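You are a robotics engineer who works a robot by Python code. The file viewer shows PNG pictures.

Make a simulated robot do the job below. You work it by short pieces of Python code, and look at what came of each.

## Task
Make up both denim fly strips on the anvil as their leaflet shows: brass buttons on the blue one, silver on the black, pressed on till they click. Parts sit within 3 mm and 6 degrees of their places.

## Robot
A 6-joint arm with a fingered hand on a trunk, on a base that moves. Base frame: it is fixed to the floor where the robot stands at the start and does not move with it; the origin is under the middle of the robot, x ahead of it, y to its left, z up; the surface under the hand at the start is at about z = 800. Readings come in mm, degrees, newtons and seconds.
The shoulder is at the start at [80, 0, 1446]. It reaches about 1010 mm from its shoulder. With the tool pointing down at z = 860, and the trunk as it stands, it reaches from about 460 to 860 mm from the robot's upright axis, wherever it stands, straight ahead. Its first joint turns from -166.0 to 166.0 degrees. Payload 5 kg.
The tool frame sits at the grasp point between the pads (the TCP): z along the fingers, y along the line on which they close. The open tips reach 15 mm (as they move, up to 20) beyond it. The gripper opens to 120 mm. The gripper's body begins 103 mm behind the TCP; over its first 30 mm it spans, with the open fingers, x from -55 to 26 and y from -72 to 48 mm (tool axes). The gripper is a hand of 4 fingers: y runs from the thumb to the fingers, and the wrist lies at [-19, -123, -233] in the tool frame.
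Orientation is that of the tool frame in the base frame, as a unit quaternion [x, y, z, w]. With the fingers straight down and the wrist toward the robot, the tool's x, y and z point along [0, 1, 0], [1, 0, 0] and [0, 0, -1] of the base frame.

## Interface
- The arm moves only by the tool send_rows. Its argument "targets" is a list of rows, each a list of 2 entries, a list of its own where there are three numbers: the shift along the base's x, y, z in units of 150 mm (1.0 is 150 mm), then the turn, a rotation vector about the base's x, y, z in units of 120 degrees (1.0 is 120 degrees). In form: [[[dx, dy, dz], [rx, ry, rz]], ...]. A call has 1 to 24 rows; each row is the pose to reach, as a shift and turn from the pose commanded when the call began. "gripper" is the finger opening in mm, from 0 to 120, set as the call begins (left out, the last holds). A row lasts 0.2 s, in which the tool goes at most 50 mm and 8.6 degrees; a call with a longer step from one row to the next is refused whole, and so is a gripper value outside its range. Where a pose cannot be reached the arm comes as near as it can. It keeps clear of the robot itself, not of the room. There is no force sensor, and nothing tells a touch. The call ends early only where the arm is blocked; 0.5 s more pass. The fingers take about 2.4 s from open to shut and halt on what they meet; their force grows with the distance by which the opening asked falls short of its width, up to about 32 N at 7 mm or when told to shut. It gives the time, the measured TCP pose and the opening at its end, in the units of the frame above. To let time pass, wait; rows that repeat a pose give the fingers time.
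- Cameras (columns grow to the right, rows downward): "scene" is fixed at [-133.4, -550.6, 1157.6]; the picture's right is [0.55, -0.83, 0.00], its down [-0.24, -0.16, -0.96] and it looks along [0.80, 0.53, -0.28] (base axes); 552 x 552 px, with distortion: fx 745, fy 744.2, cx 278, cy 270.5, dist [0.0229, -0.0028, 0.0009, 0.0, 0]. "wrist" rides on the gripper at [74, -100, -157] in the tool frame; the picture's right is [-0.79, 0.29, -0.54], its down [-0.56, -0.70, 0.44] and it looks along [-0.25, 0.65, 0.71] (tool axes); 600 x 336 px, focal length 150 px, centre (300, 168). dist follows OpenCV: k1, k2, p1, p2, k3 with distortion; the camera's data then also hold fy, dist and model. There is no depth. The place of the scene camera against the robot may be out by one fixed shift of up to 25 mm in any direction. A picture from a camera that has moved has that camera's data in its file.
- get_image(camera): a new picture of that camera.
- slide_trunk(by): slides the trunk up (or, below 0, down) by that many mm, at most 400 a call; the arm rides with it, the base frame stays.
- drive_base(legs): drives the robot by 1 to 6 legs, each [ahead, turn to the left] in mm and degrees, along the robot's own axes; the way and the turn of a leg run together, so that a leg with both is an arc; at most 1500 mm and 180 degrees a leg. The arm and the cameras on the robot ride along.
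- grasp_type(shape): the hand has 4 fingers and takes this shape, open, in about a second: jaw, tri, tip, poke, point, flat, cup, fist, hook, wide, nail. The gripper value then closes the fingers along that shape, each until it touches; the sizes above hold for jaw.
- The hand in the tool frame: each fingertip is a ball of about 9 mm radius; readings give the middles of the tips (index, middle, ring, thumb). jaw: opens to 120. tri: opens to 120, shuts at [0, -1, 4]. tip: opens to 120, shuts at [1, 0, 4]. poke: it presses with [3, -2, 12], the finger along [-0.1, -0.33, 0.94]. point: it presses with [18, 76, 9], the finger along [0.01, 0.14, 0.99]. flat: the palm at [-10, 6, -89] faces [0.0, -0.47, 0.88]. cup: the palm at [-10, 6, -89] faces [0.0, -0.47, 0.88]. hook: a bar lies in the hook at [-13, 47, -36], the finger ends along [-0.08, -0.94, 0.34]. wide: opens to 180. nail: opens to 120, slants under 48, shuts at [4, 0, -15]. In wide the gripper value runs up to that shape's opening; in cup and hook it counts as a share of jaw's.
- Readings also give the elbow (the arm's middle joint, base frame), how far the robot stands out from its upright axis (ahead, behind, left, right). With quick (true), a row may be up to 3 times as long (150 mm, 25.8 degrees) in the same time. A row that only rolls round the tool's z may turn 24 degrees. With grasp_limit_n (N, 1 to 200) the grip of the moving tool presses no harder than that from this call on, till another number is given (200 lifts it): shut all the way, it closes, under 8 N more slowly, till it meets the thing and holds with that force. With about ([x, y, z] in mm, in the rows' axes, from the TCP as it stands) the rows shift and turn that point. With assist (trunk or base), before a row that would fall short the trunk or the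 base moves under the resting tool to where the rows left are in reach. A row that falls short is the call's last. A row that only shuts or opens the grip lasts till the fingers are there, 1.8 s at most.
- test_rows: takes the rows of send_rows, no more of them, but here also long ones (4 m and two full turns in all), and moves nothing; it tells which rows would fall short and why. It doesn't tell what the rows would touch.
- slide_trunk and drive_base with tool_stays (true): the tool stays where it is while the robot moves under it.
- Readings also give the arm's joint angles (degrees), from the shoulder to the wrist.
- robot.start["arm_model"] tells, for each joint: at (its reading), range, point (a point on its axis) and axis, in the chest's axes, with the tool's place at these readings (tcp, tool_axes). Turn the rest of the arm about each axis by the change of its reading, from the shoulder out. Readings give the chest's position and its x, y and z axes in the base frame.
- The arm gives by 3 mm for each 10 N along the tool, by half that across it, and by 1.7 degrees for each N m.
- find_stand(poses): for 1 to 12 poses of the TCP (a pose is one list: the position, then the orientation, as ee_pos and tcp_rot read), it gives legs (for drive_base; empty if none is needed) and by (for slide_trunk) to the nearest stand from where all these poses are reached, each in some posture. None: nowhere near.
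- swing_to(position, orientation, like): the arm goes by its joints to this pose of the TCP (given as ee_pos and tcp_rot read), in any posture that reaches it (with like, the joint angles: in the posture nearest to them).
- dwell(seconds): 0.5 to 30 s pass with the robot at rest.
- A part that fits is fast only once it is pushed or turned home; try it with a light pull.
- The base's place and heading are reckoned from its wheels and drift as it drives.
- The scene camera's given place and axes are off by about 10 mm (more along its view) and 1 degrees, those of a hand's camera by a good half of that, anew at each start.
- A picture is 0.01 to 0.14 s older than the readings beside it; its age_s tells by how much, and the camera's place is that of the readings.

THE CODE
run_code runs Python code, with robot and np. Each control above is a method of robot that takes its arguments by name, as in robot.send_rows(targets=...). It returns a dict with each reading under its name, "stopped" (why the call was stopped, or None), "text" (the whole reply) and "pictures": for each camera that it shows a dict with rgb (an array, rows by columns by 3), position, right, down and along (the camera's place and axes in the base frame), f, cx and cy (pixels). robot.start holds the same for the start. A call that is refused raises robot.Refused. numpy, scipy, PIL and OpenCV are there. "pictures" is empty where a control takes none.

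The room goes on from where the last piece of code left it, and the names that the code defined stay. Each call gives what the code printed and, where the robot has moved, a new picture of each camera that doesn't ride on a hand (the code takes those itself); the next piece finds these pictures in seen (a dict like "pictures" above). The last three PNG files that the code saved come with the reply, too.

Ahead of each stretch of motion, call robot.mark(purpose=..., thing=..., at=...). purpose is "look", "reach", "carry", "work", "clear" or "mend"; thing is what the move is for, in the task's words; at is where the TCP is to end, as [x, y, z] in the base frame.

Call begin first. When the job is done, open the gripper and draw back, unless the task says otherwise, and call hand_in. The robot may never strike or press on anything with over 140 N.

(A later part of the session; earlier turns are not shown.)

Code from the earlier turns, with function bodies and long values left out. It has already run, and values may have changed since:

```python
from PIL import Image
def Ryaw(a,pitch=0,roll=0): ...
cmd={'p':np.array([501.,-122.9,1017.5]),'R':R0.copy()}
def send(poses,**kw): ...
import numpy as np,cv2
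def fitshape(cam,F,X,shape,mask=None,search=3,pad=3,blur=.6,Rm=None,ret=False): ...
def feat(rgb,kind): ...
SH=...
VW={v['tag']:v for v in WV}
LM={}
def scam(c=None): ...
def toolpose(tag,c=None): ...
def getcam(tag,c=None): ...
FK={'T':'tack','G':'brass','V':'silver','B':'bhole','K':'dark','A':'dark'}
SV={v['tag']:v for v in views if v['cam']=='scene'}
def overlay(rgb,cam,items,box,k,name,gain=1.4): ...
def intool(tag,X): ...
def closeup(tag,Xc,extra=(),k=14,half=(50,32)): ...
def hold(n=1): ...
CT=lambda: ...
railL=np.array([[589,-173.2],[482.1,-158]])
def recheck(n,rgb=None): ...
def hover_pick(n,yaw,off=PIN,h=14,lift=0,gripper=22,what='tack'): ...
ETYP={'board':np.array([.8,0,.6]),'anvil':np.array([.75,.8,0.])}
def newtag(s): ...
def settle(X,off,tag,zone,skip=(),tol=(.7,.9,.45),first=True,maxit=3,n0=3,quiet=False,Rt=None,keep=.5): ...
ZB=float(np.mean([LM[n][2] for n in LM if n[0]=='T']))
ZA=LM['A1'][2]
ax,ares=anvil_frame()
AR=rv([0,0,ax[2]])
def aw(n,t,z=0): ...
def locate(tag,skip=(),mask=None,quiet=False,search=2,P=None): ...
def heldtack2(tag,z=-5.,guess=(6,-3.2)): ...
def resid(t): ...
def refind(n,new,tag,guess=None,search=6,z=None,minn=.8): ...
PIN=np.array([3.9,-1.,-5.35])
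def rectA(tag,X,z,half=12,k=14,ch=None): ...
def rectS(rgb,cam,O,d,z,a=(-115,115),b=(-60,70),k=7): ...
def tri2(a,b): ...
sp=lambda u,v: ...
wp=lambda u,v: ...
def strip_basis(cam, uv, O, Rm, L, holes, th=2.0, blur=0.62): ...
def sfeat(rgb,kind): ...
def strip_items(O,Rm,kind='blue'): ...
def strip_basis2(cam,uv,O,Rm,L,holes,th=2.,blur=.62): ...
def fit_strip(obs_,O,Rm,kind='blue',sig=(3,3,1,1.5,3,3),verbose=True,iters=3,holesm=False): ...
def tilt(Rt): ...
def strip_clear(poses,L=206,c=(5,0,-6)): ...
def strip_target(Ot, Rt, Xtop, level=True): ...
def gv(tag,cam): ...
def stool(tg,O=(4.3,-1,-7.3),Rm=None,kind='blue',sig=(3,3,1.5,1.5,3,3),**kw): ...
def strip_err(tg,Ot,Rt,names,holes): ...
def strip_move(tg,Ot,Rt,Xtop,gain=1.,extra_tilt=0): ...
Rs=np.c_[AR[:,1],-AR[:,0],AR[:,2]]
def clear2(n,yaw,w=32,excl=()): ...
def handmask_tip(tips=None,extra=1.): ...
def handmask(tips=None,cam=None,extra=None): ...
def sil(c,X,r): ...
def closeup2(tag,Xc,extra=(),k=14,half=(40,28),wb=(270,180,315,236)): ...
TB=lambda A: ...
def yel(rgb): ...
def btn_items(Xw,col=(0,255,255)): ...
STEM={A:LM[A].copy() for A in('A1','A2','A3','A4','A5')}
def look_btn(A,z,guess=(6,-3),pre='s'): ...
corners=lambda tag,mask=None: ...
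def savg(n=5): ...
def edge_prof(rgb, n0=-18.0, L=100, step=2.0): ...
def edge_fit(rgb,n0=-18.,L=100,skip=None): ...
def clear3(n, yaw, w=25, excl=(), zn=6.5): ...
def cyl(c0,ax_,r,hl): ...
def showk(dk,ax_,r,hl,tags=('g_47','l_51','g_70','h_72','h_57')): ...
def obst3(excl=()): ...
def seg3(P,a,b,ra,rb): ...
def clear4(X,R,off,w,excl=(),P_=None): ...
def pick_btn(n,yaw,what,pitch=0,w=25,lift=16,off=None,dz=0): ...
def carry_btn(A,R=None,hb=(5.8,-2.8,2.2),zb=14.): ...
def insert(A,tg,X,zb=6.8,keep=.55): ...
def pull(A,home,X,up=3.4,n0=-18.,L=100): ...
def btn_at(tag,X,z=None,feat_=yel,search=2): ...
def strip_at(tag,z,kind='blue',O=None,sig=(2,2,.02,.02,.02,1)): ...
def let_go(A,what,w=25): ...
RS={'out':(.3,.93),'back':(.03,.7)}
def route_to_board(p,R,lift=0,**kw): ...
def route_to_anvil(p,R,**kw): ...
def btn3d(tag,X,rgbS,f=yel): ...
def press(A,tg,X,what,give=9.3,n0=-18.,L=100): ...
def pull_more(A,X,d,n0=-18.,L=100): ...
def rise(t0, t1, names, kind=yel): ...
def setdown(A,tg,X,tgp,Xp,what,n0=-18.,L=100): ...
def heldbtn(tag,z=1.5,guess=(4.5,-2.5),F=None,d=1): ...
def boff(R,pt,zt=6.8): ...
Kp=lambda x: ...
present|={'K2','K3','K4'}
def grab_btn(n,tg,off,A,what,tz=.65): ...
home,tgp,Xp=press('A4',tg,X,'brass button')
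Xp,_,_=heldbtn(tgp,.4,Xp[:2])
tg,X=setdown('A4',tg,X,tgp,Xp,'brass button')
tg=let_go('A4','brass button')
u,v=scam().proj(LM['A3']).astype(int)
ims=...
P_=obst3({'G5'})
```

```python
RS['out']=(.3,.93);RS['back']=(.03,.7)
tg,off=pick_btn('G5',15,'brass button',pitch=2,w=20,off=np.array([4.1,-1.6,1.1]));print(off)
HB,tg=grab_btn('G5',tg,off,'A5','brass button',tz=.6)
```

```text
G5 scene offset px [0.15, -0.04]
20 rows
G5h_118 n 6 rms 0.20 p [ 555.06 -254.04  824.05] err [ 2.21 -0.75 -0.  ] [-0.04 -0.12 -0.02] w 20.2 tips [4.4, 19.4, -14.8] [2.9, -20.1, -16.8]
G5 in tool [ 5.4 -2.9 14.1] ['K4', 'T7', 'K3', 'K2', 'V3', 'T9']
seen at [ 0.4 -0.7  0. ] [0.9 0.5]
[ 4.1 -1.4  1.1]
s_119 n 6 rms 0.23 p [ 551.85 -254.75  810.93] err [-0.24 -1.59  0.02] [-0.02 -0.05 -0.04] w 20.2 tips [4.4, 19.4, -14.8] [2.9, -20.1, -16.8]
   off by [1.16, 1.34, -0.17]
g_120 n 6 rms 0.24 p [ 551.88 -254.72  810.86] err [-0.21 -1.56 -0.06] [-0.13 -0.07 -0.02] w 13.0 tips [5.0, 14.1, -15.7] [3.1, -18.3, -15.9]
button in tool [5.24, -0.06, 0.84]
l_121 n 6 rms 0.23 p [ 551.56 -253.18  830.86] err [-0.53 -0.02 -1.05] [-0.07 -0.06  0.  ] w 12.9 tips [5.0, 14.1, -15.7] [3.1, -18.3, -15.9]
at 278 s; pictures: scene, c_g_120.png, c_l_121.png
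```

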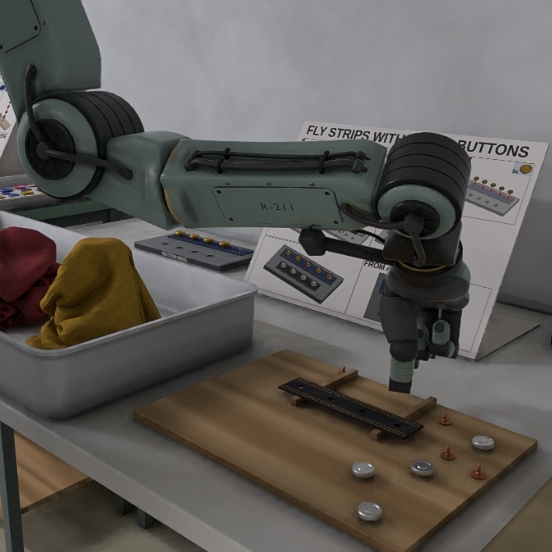

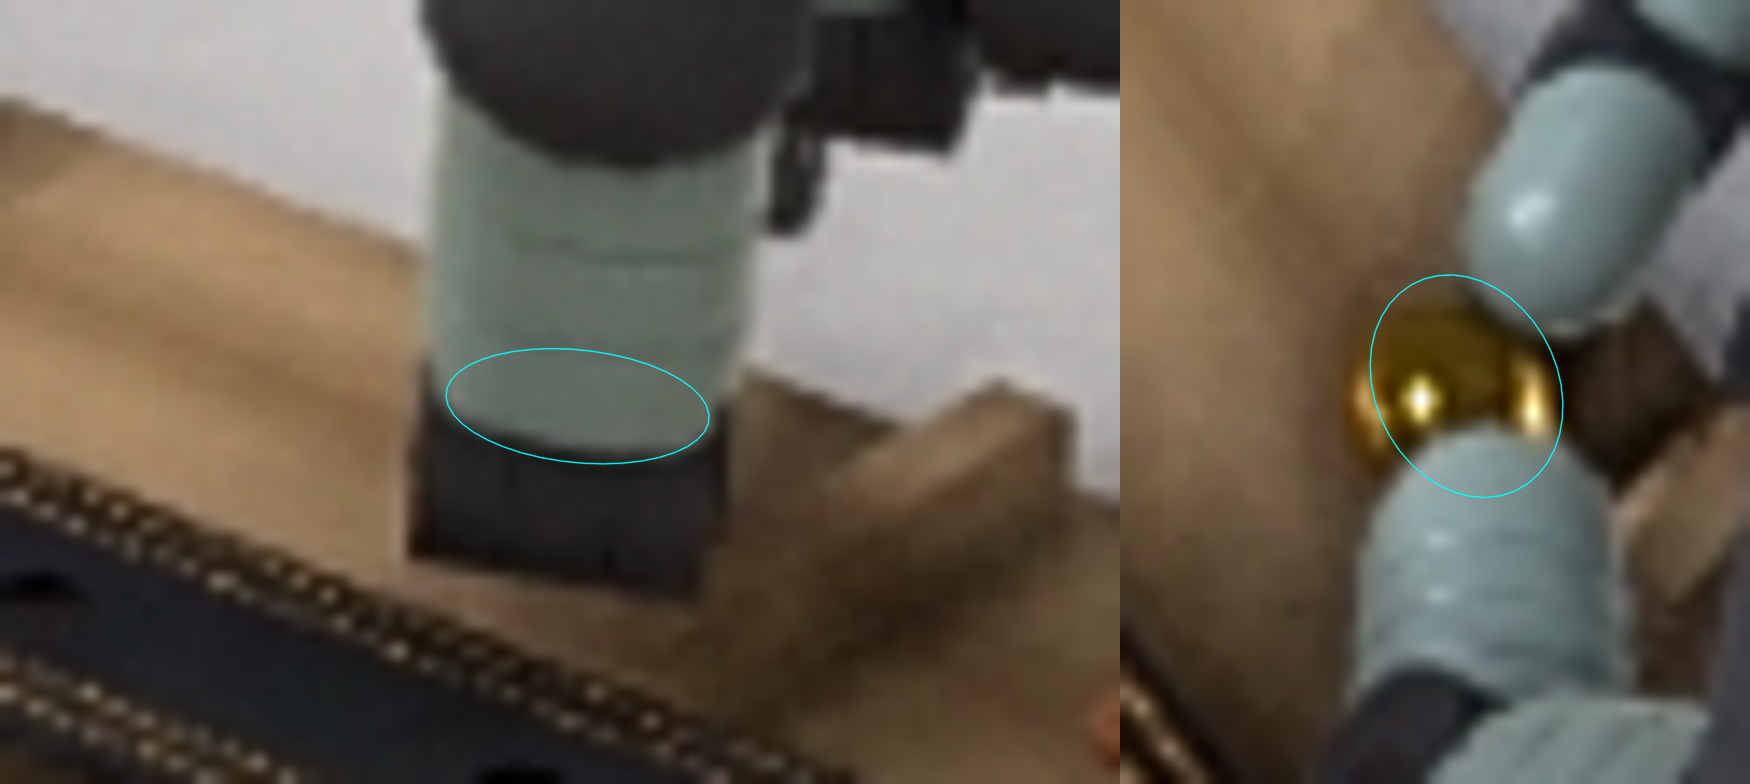

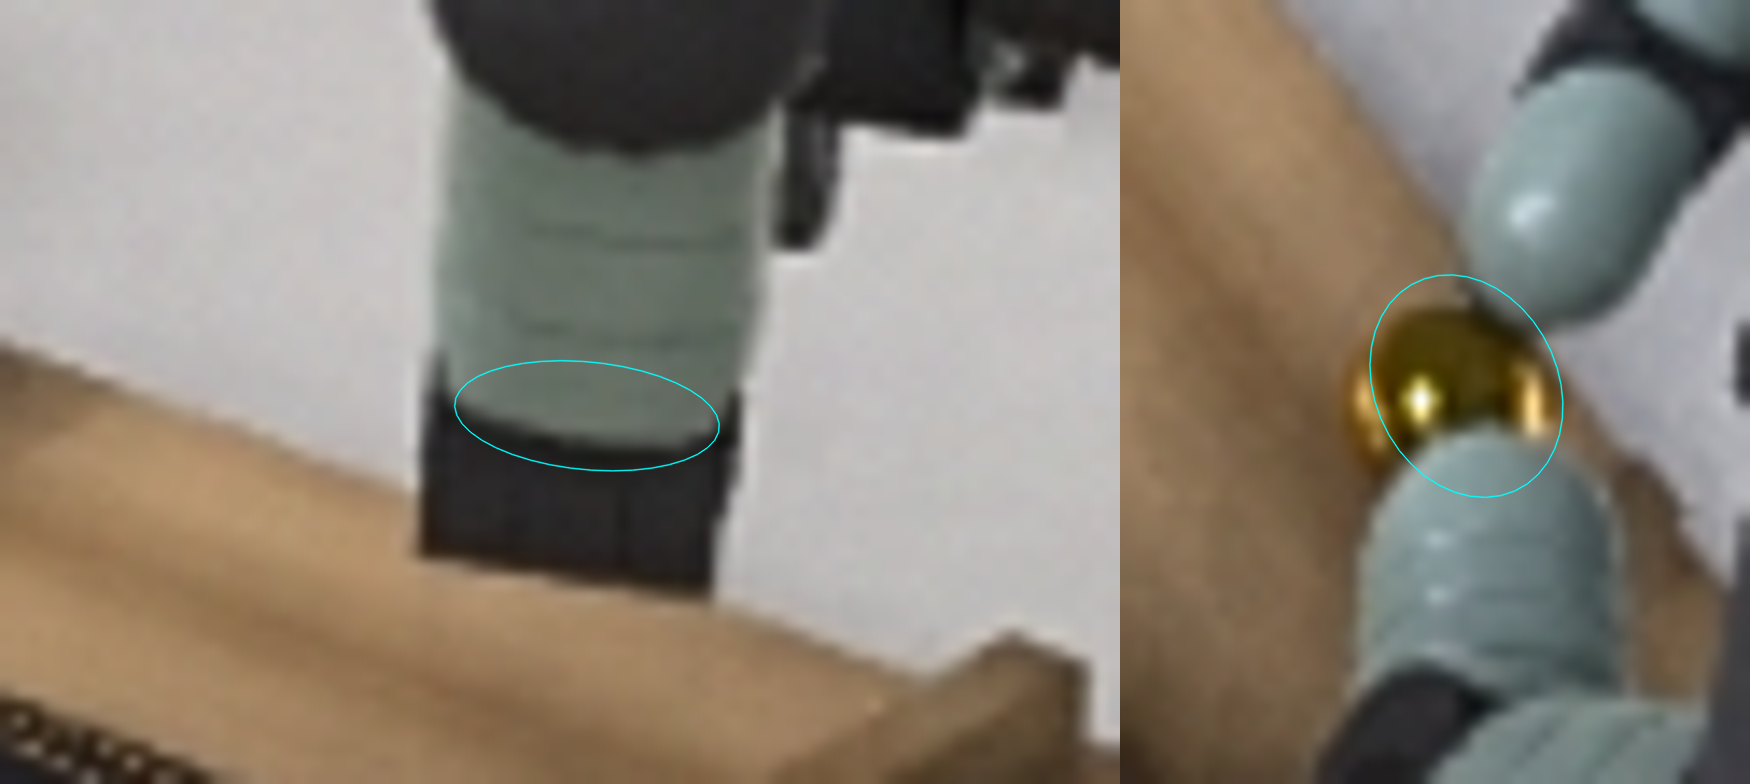

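```python
STEM['A5']=LM['A5']+AR@[.5,0.1,0];ETYP['anvil']=np.array([-.3,.7,1.2])
tg,X=carry_btn('A5',R=Ryaw(ax[2],1.2),hb=(5.2,-2.6,1.2))
for A in('A2','A3','A4'): print(A,((btn_at(tg,LM[A]+[0,0,2])[0]-LM[A])@AR).round(2).tolist())
```

```text
h_122 n 4 rms 0.04 p [950.2  256.21 829.52] err [-0.56 -0.08  0.79] [-0.21 -0.15 -0.06] w 12.6 tips [5.0, 14.1, -15.7] [3.1, -18.3, -15.9]
held [4.84, -2.77, 1.2] 0.9 0.64 vs stem [-0.31, -1.16, 13.57]
A2 [1.34, 0.84, 2.0]
A3 [0.96, 0.61, 2.0]
A4 [1.36, 0.32, 2.0]
at 282 s; pictures: scene, c_h_122.png
```

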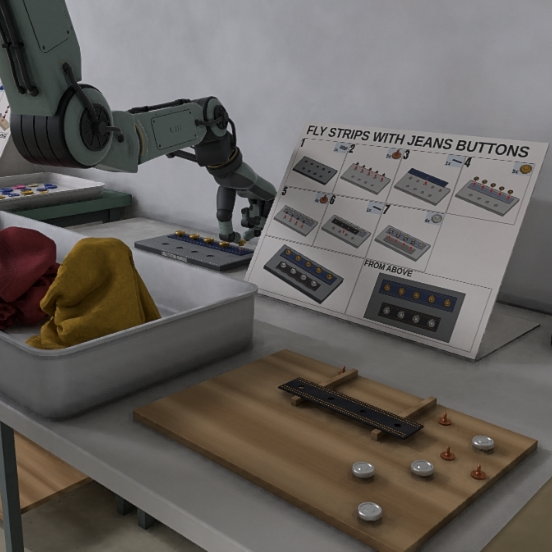

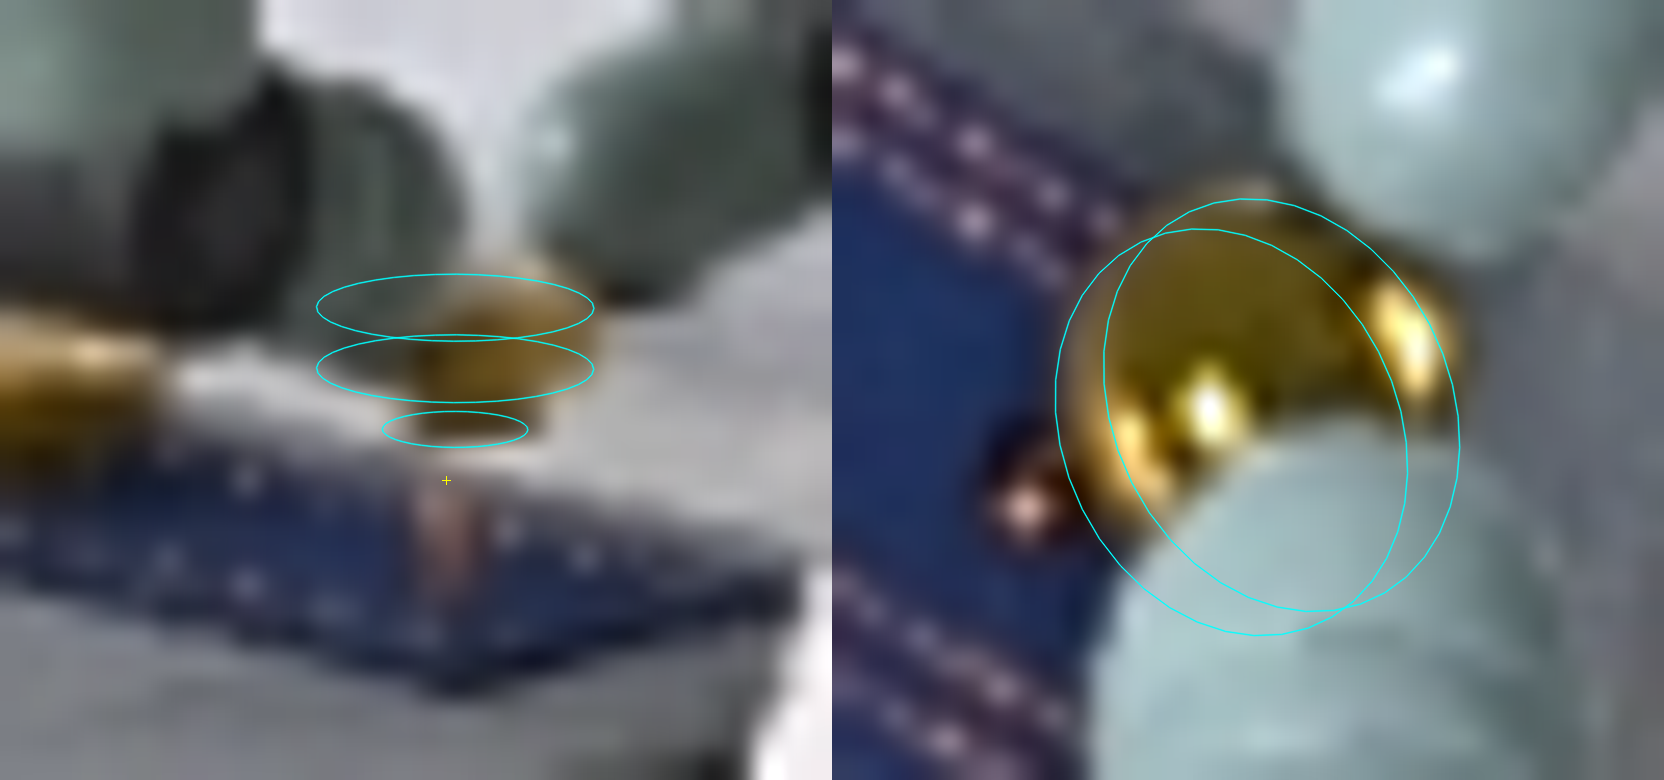

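```python
STEM['A5']=LM['A5']+AR@[.5,.3,0]
X=np.array([4.45,-2.1,1.2]);tg,X=insert('A5',tg,X)
```

```text
step [-0.37, 1.57, -6.99]
s_123 n 4 rms 0.05 p [950.29 256.74 822.33] err [-0.11 -1.13  0.59] [-0.2  -0.14 -0.05] w 12.6 tips [5.0, 14.1, -15.7] [3.1, -18.3, -15.9]
held [4.63, -2.01, 1.2] 0.92 0.66 vs stem [0.46, -1.04, 6.37]
at 283 s; pictures: scene, c_s_123.png
```

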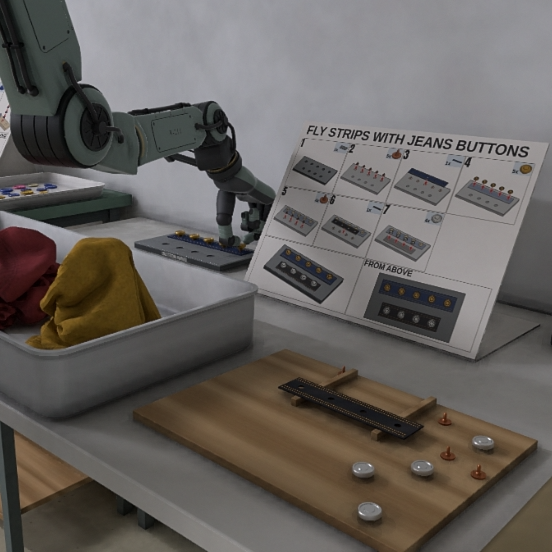

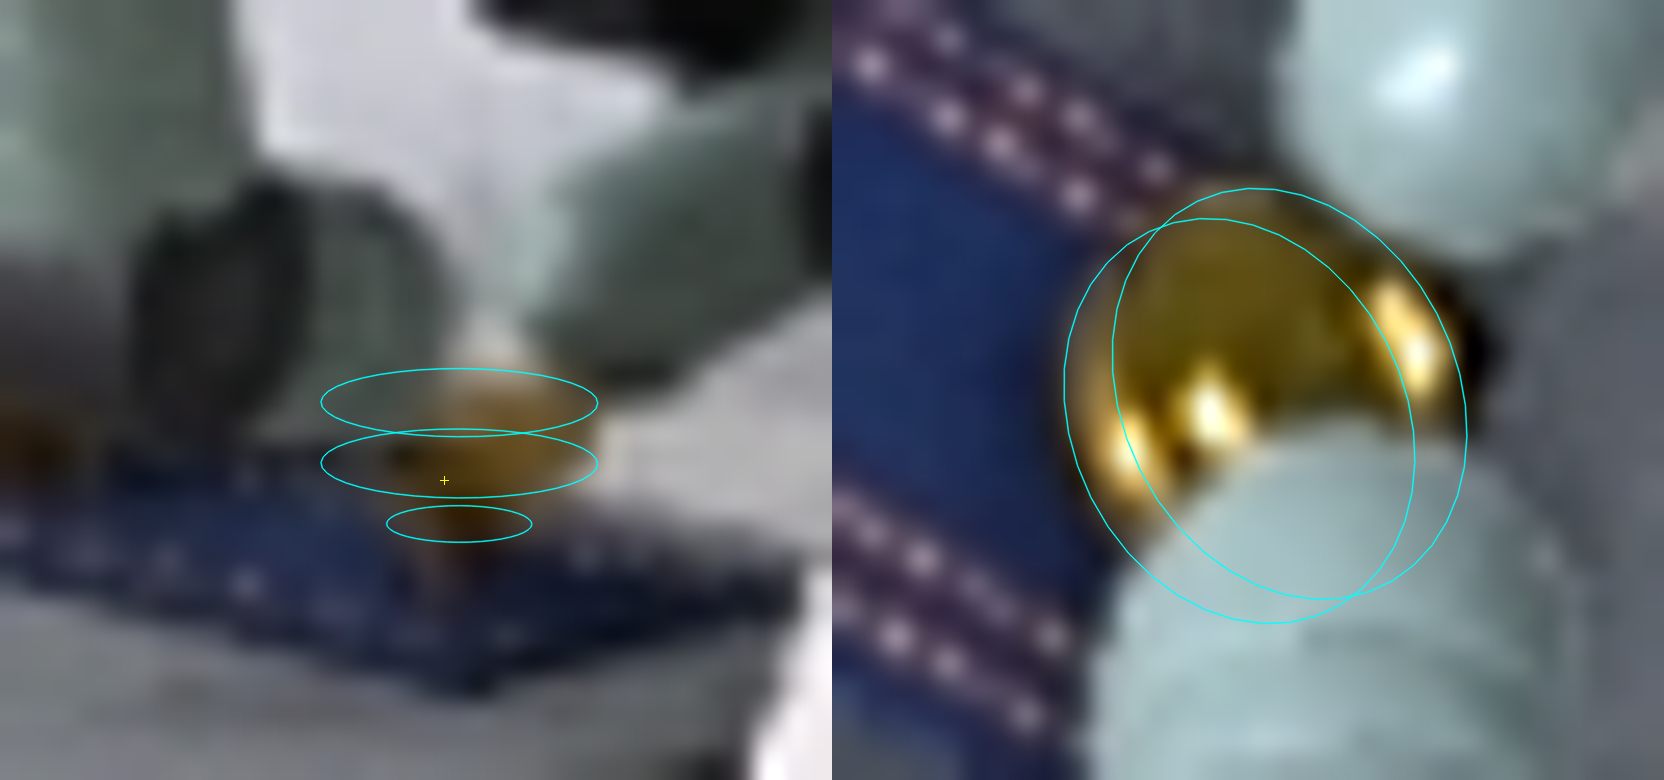

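```python
STEM['A5']=LM['A5']+AR@[.1,.3,0]
home,tgp,Xp=press('A5',tg,X,'brass button')
if toolpose(tgp)[0][2]-X[2]-ZA<2.2: tg,X=pull('A5',home+AR@[.5,0,0],X,up=1.7);rise(tgp,tg,('A2','A3','A4'))
```

```text
p_124 n 4 rms 0.02 p [950.93 258.47 817.01] err [ 2.2  -1.01  9.84] [-0.05 -0.78 -0.21] w 12.6 tips [5.0, 14.1, -15.7] [2.6, -18.0, -16.9]
held [3.48, -1.94, 0.4] 0.92 0.66 vs stem [1.35, -0.38, 1.84]
force about 31 N edge [-0.1  0.1  0.3]
q_125 n 4 rms 0.04 p [949.32 258.75 819.36] err [-1.    0.03  0.19] [-0.14 -0.23 -0.07] w 10.6 tips [5.0, 14.1, -15.7] [3.3, -17.5, -17.0]
held [4.45, -2.1, 1.2] 0.9 0.65 vs stem [-0.46, 0.64, 3.4]
edge [0.2 0.7 1.2]
A2 apparent shift [0.21, 0.04]; A3 apparent shift [0.34, 0.04]; A4 apparent shift [0.32, -0.09];
at 286 s; pictures: scene, c_p_124.png, c_q_125.png
```

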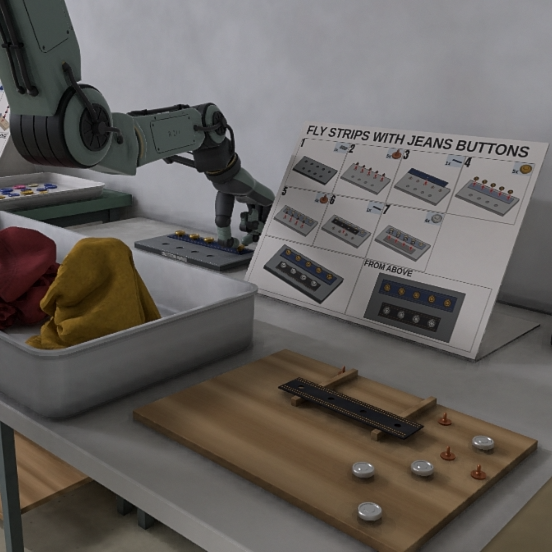

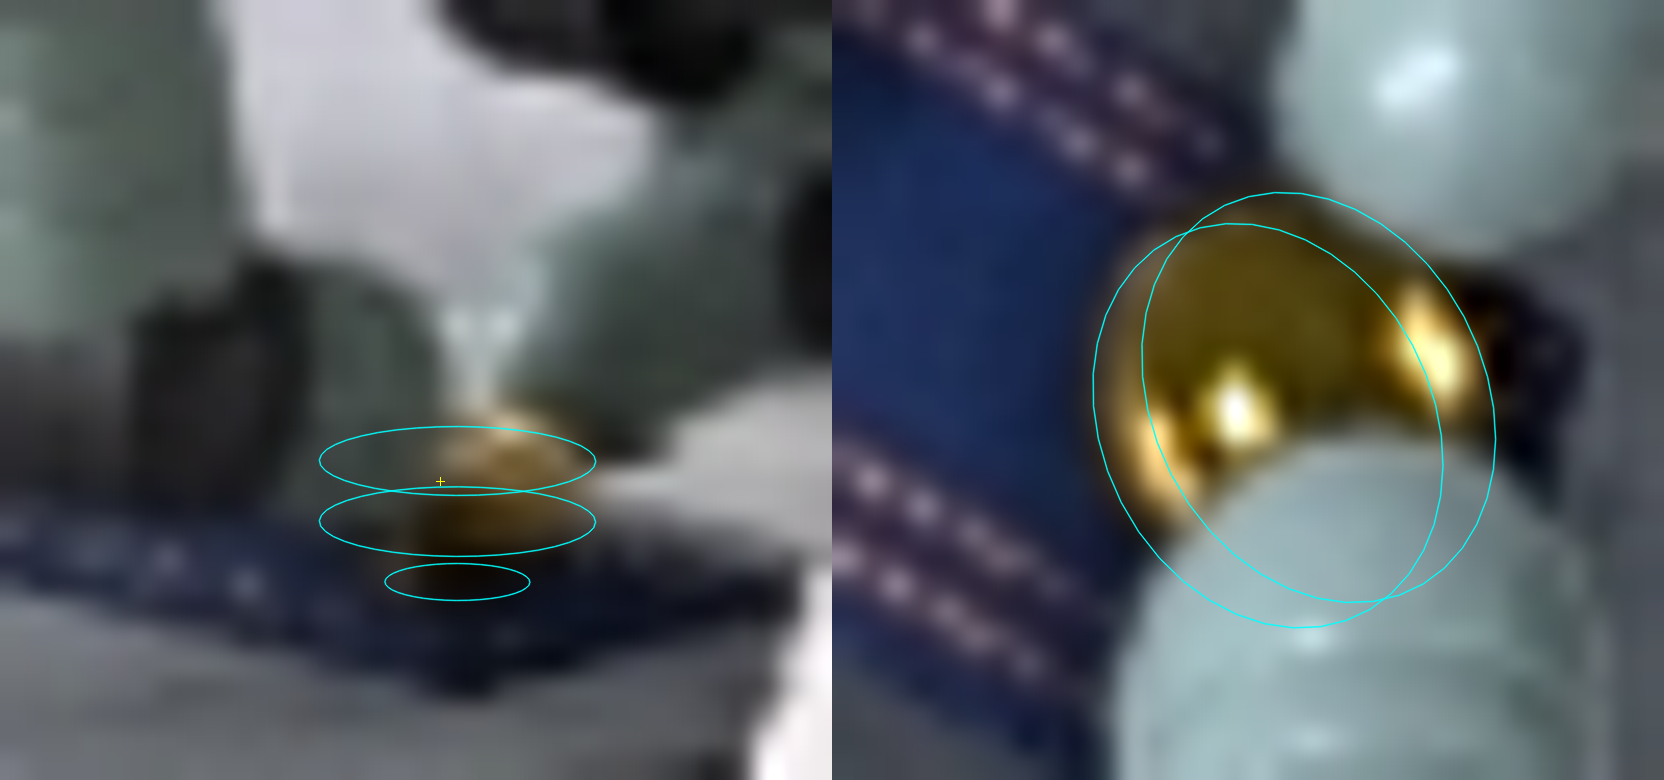

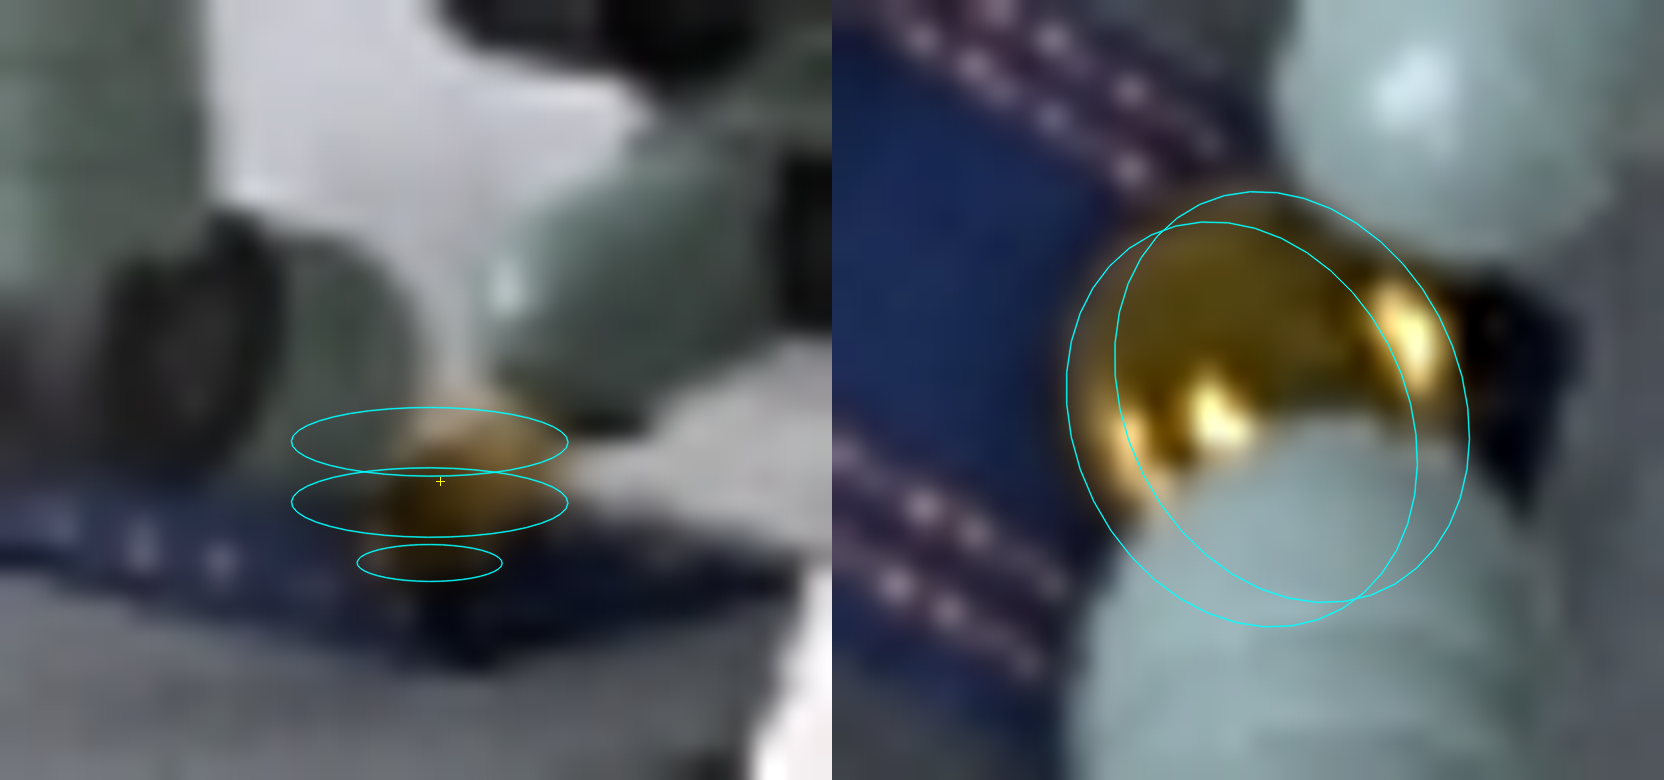

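```python
robot.mark(purpose='carry',thing='brass button',at=(cmd['p']+[0,0,-2]).tolist())
d=AR@[.35,-.7,-2.1];send([(cmd['p']+d*[1,1,.4],cmd['R']),(cmd['p']+d,cmd['R'])]);tg,X=look_btn('A5',X[2],guess=X[:2],pre='d');print(edge_fit(SV[tg]['rgb']));rise(tgp,tg,('A2','A3','A4'))
if toolpose(tg)[0][2]<818.5:
    tg=let_go('A5','brass button');print(edge_fit(SV[tg]['rgb']));rise(tgp,tg,('A1','A2','A3','A4'))
    O,Rm=strip_at(tg,2.);print(((O-LM['A3'])@AR).round(2).tolist(),'yaw',round(np.degrees(np.arcsin(-Rm[:,0]@AR[:,0])),2))
    u,v=scam().proj(LM['A3']).astype(int)
    ims=[overlay(SV[t]['rgb'],scam(),strip_items(aw(0,0,2),Rs)[:1],(u-50,v-24,u+50,v+16),16,None,1.8) for t in(tgp,tg)]
    Image.fromarray(np.vstack(ims)).save('a.png')
```

```text
d_126 n 4 rms 0.07 p [950.83 258.37 818.37] err [0.25 0.4  1.3 ] [-0.13 -0.31 -0.06] w 11.2 tips [5.0, 14.1, -15.7] [3.3, -17.5, -17.0]
held [4.43, -1.88, 1.2] 0.91 0.64 vs stem [1.31, 0.45, 2.41]
[-0.1  0.5  1. ]
A2 apparent shift [0.31, 0.03]; A3 apparent shift [0.81, -0.01]; A4 apparent shift [0.36, -0.01]; [0.  0.2 0.3]
A1 apparent shift [0.05, 0.08]; A2 apparent shift [0.33, -0.0]; A3 apparent shift [0.88, -0.07]; A4 apparent shift [0.29, 0.18]; [1.24, 0.04, 2.0] yaw 0.07
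at 288 s; pictures: scene, c_d_126.png, a.png
```

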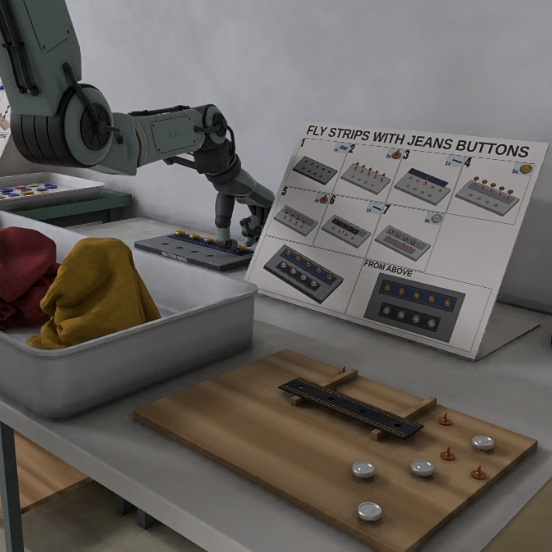

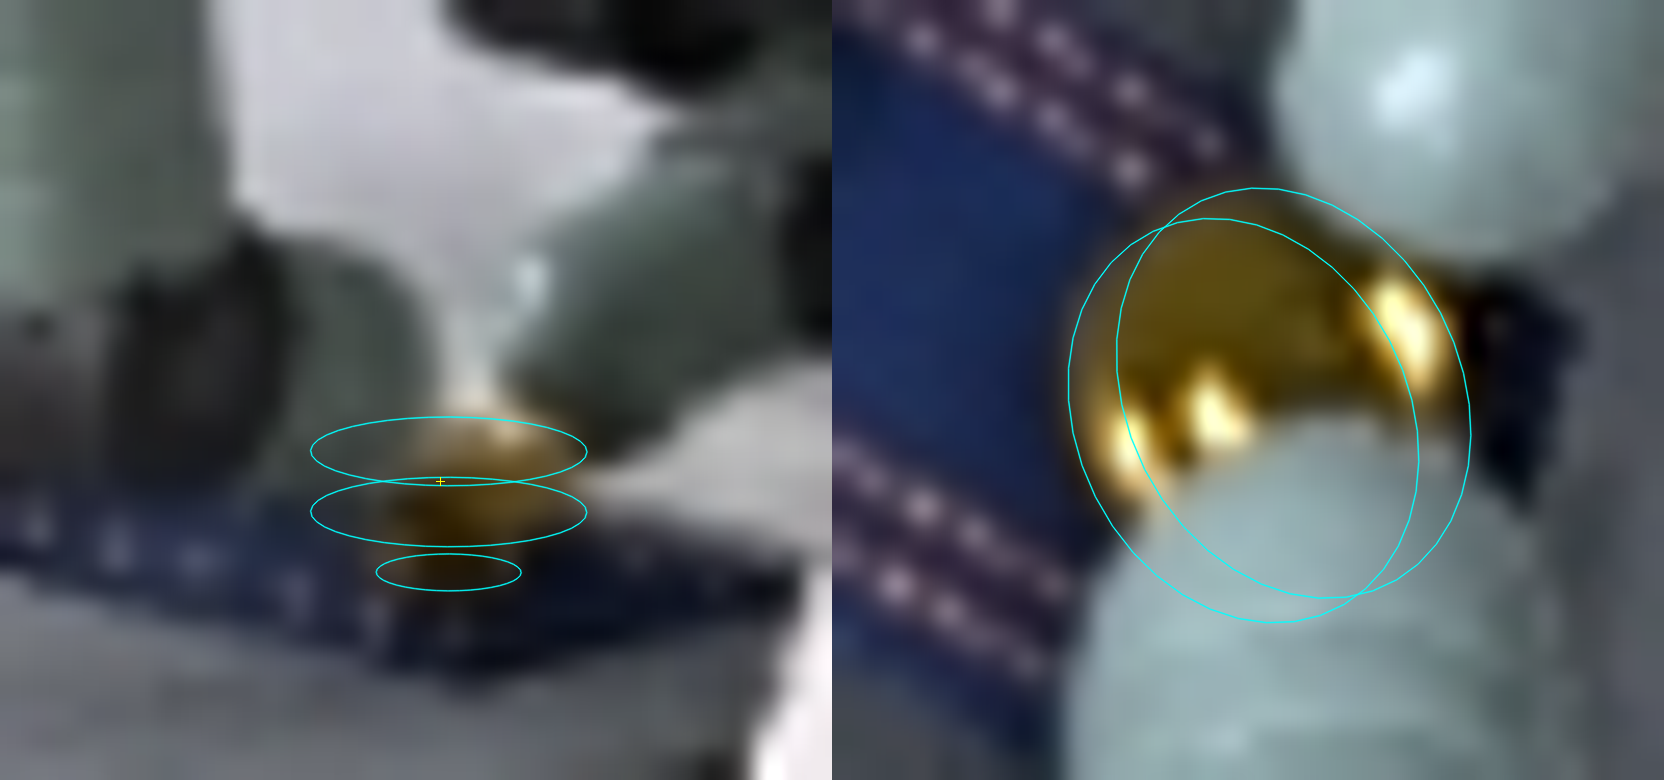

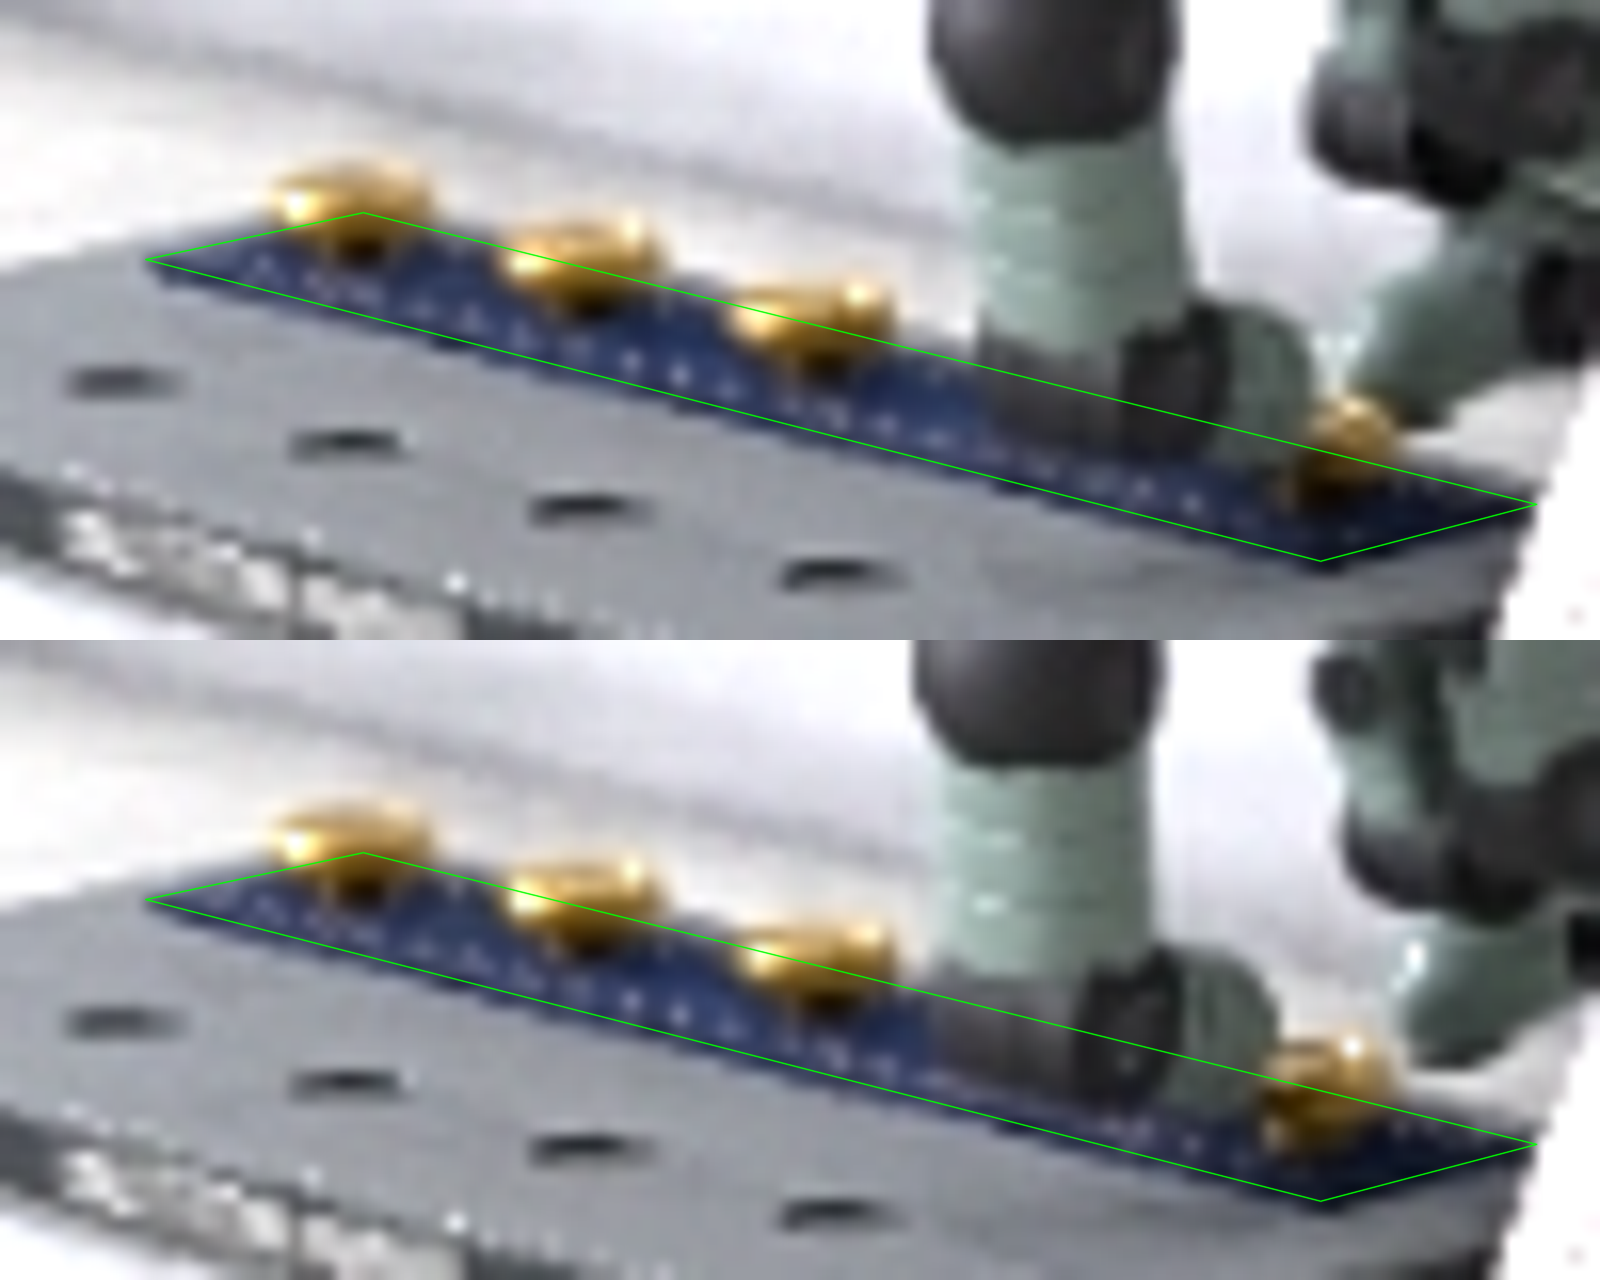

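```python
Sx=savg(5)
for t,S_ in((tgp,SV[tgp]['rgb']),(tg,Sx)):
    for A in('A1','A2','A3'):
        Y,du,q=btn3d(t,LM[A]+[0,0,2],S_);print(t,A,((Y-LM[A])@AR).round(2).tolist(),du,q)
for n in('T6','T7','T8','T9','V1','V2','V3','V4','K2','K4'): recheck(n,Sx)
def clearT(n,yaw,w=22,pt=0,P_=None): return clear4(LM[n],Ryaw(yaw,pt),PIN,w,P_=P_)
for n in('T6','T7','T8','T9'):
    P_=obst3({n});print(n,[(y,*clearT(n,y,20,P_=P_)) for y in(-75,-60,-45,-30,-15,0,15,30,45,60)])
```

```text
p_124 A1 [0.04, -0.07, 2.5] -0.02 0.91
p_124 A2 [1.03, 0.62, 2.55] -0.09 0.91
p_124 A3 [0.65, 0.64, 2.45] -0.09 0.92
o_127 A1 [0.16, 0.08, 2.4] -0.01 0.91
o_127 A2 [1.39, 0.64, 2.5] -0.15 0.91
o_127 A3 [1.51, 0.56, 2.5] -0.12 0.91
T6 scene offset px [0.04, 0.07]
T7 scene offset px [0.01, 0.11]
T8 scene offset px [0.0, 0.08]
!! T9 not seen in its place
V1 scene offset px [0.03, 0.28]
V2 scene offset px [0.11, -0.09]
V3 scene offset px [0.01, 0.1]
V4 scene offset px [0.22, -0.01]
K2 scene offset px [-0.21, -0.02]
K4 scene offset px [0.29, 0.19]
T6 [(-75, -4.3, 'thumb', 'V2'), (-60, -5.7, 'thumb', 'V2'), (-45, -2.7, 'thumb', 'V2'), (-30, 7.0, 'thumb', 'V2'), (-15, 7.3, 'imid', 'V3'), (0, -1.1, 'imid', 'V3'), (15, -4.3, 'imid', 'V3'), (30, -1.2, 'imid', 'V3'), (45, 3.4, 'index', 'T7'), (60, -5.5, 'index', 'T7')]
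T7 [(-75, -5.1, 'thumb', 'black'), (-60, -0.1, 'index', 'V3'), (-45, -6.1, 'index', 'V3'), (-30, -7.0, 'index', 'V3'), (-15, -6.8, 'thumb', 'V2'), (0, -5.3, 'thumb', 'V2'), (15, 2.2, 'thumb', 'V2'), (30, 7.5, 'thumb', 'T6'), (45, -0.8, 'thumb', 'T6'), (60, -7.5, 'thumb', 'T6')]
T8 [(-75, -7.1, 'thumb', 'railR'), (-60, -6.0, 'thumb', 'railR'), (-45, -6.6, 'thumb', 'black'), (-30, -7.4, 'thumb', 'black'), (-15, -7.6, 'thumb', 'black'), (0, 0.5, 'thumb', 'black'), (15, 4.7, 'index', 'railR'), (30, -3.7, 'index', 'railR'), (45, -6.3, 'index', 'railR'), (60, -7.2, 'index', 'railR')]
T9 [(-75, -8.7, 'index', 'railL'), (-60, -5.0, 'index', 'railL'), (-45, -2.0, 'index', 'railL'), (-30, 0.1, 'index', 'railL'), (-15, -0.9, 'thumb', 'railL'), (0, -6.6, 'thumb', 'railL'), (15, -8.5, 'thumb', 'railL'), (30, -8.4, 'thumb', 'railL'), (45, -8.4, 'thumb', 'railL'), (60, -8.2, 'thumb', 'railL')]
at 288 s; pictures: none, as the robot has not moved
```

```python
def ortho(tag,c,half,z,res=.12,gain=1.6):
    cam=getcam(tag) if tag!='S' else scam();rgb=VW[tag]['rgb'] if tag!='S' else Sx
    n=int(2*half/res);a=np.linspace(half,-half,n);Xg,Yg=np.meshgrid(c[0]+a,c[1]+a,indexing='ij')
    uv=cam.proj(np.c_[Xg.ravel(),Yg.ravel(),np.full(n*n,z)]).reshape(n,n,2).astype(np.float32)
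    im=np.clip(cv2.remap(rgb.astype(np.float32),uv[...,0],uv[...,1],cv2.INTER_CUBIC)*gain,0,255).astype(np.uint8)
    for k in range(-int(half//10)*10,int(half)+1,10):
        i=int((half-k)/res);im[i:i+1,::4]=(0,255,0);im[::4,i:i+1]=(0,255,0)
    return im
c=LM['T9'];print(c,railL)
Image.fromarray(np.vstack([np.hstack([ortho(t,c,30,z,.1) for t in('G4h_104','l_121','l_96')]) for z in(ZB,ZB+9.4)])).save('a.png')
```

```text
[ 584.2 -160.8  810.2] [[ 589.  -173.2]
 [ 482.1 -158. ]]
at 288 s; pictures: a.png
```

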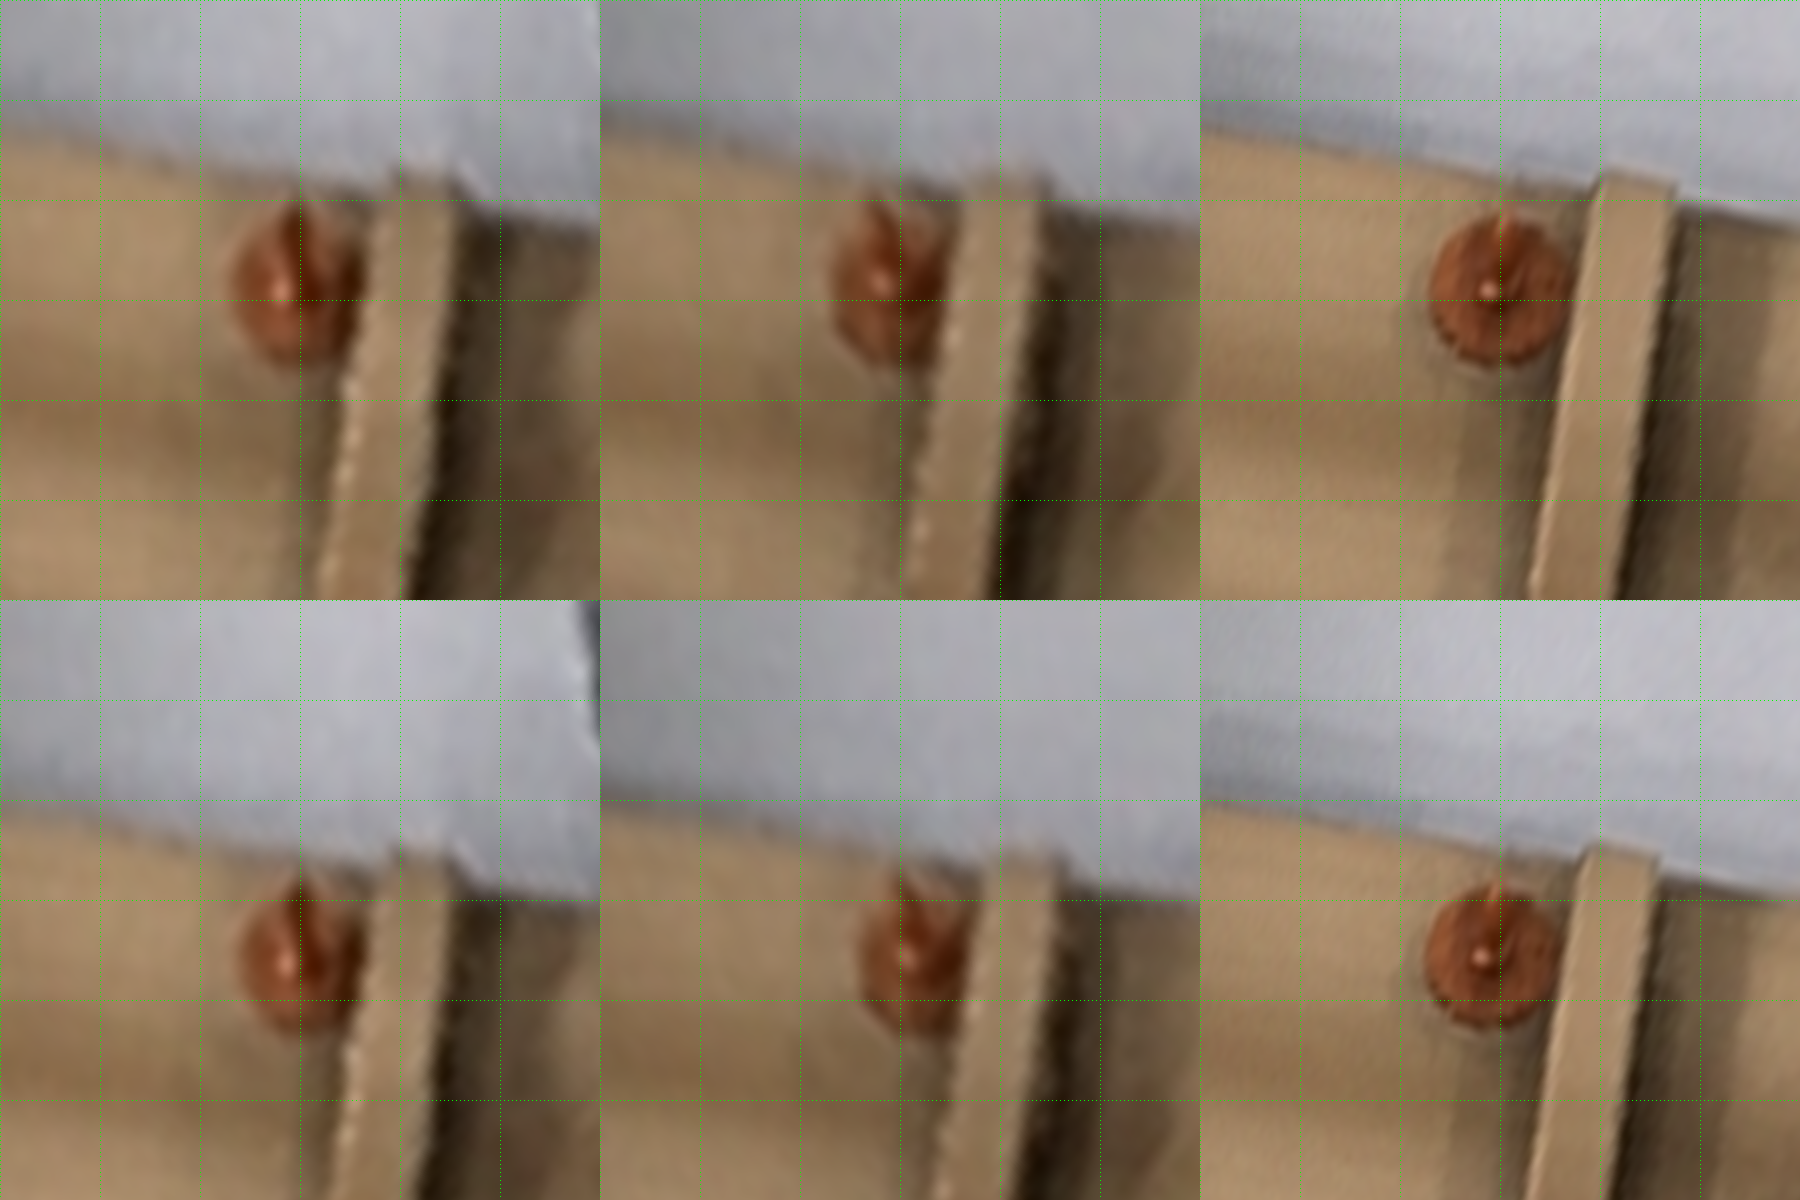

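```python
tgB=tg
def reg_brass(tags,names=('A1','A2','A3','A4','A5')):
    for A in names:
        Y=[]
        for t in tags:
            c=getcam(t);X=LM[A]+[0,0,2.45];r=fitshape(c,feat(VW[t]['rgb'],FK['G']),X,SH['brass'],handmask(VW[t]['st']['fingertips']),search=2.5)
            if r and r[1]>.9 and r[2]>.9: Y.append(c.onz(r[0],X[2]))
        if Y: LM['G'+A]=np.mean(Y,0);present.add('G'+A);print(A,((LM['G'+A]-LM[A])@AR).round(2).tolist(),len(Y))
reg_brass([tgB])
railL=np.array([[588.5,-172.1],[482.1,-157.2]])
def pick_tack2(n,yaw,what='tack',off=None,w=22,lift=16,tol=(.8,1.8,.5),chk=True):
    off=PIN if off is None else off
    if chk: assert recheck(n) is not None
    hover_pick(n,yaw,off,h=13,lift=lift,gripper=w,what=what)
    tg=settle(LM[n],off,n+'h','board',tol=tol,skip=[n])
    return tg
def close_tack(n):
    send(hold(2),gripper=0,grasp_limit_n=5)
    tg=newtag('g');locate(tg,skip=[n]);print('tack in tool',intool(tg,LM[n]));closeup(tg,LM[n],k=12);return tg
tg=pick_tack2('T6',-22);tg=close_tack('T6')
```

```text
A1 [-0.14, -0.09, 2.45] 1
A2 [1.07, 0.54, 2.45] 1
A3 [1.19, 0.57, 2.45] 1
A4 [1.08, 0.63, 2.45] 1
T6 scene offset px [0.08, 0.11]
23 rows
T6h n 8 rms 0.12 p [ 461.62 -370.01  820.17] err [-0.52  0.66  2.58] [-0.11 -0.2   0.1 ] w 22.2 tips [3.0, 20.3, -14.5] [2.6, -20.9, -16.3]
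T6 in tool [ 3.5 -0.3 10.2]
s_128 n 8 rms 0.14 p [ 461.76 -370.34  803.92] err [-1.01  0.93  0.77] [-0.08 -0.2   0.14] w 22.2 tips [3.0, 20.3, -14.5] [2.6, -20.9, -16.3]
   off by [-0.17, 0.51, -0.67]
s_129 n 8 rms 0.13 p [ 462.09 -371.04  803.99] err [-1.03  0.52  0.27] [-0.16 -0.19  0.06] w 22.1 tips [3.0, 20.3, -14.5] [2.6, -20.9, -16.3]
   off by [0.35, -0.06, -0.61]
s_130 n 8 rms 0.10 p [ 462.25 -371.11  804.64] err [-0.94  0.15  0.4 ] [-0.18 -0.2   0.08] w 21.5 tips [4.3, 20.1, -13.6] [2.6, -20.9, -16.3]
   off by [0.36, -0.23, 0.04]
g_131 n 8 rms 0.13 p [ 462.91 -370.93  804.36] err [-0.27  0.33  0.12] [-0.14 -0.21  0.05] w 5.1 tips [4.5, 10.4, -14.5] [3.4, -15.9, -15.9]
tack in tool [ 3.8 -1.8 -5.6]
at 297 s; pictures: scene, c_g_131.png
```

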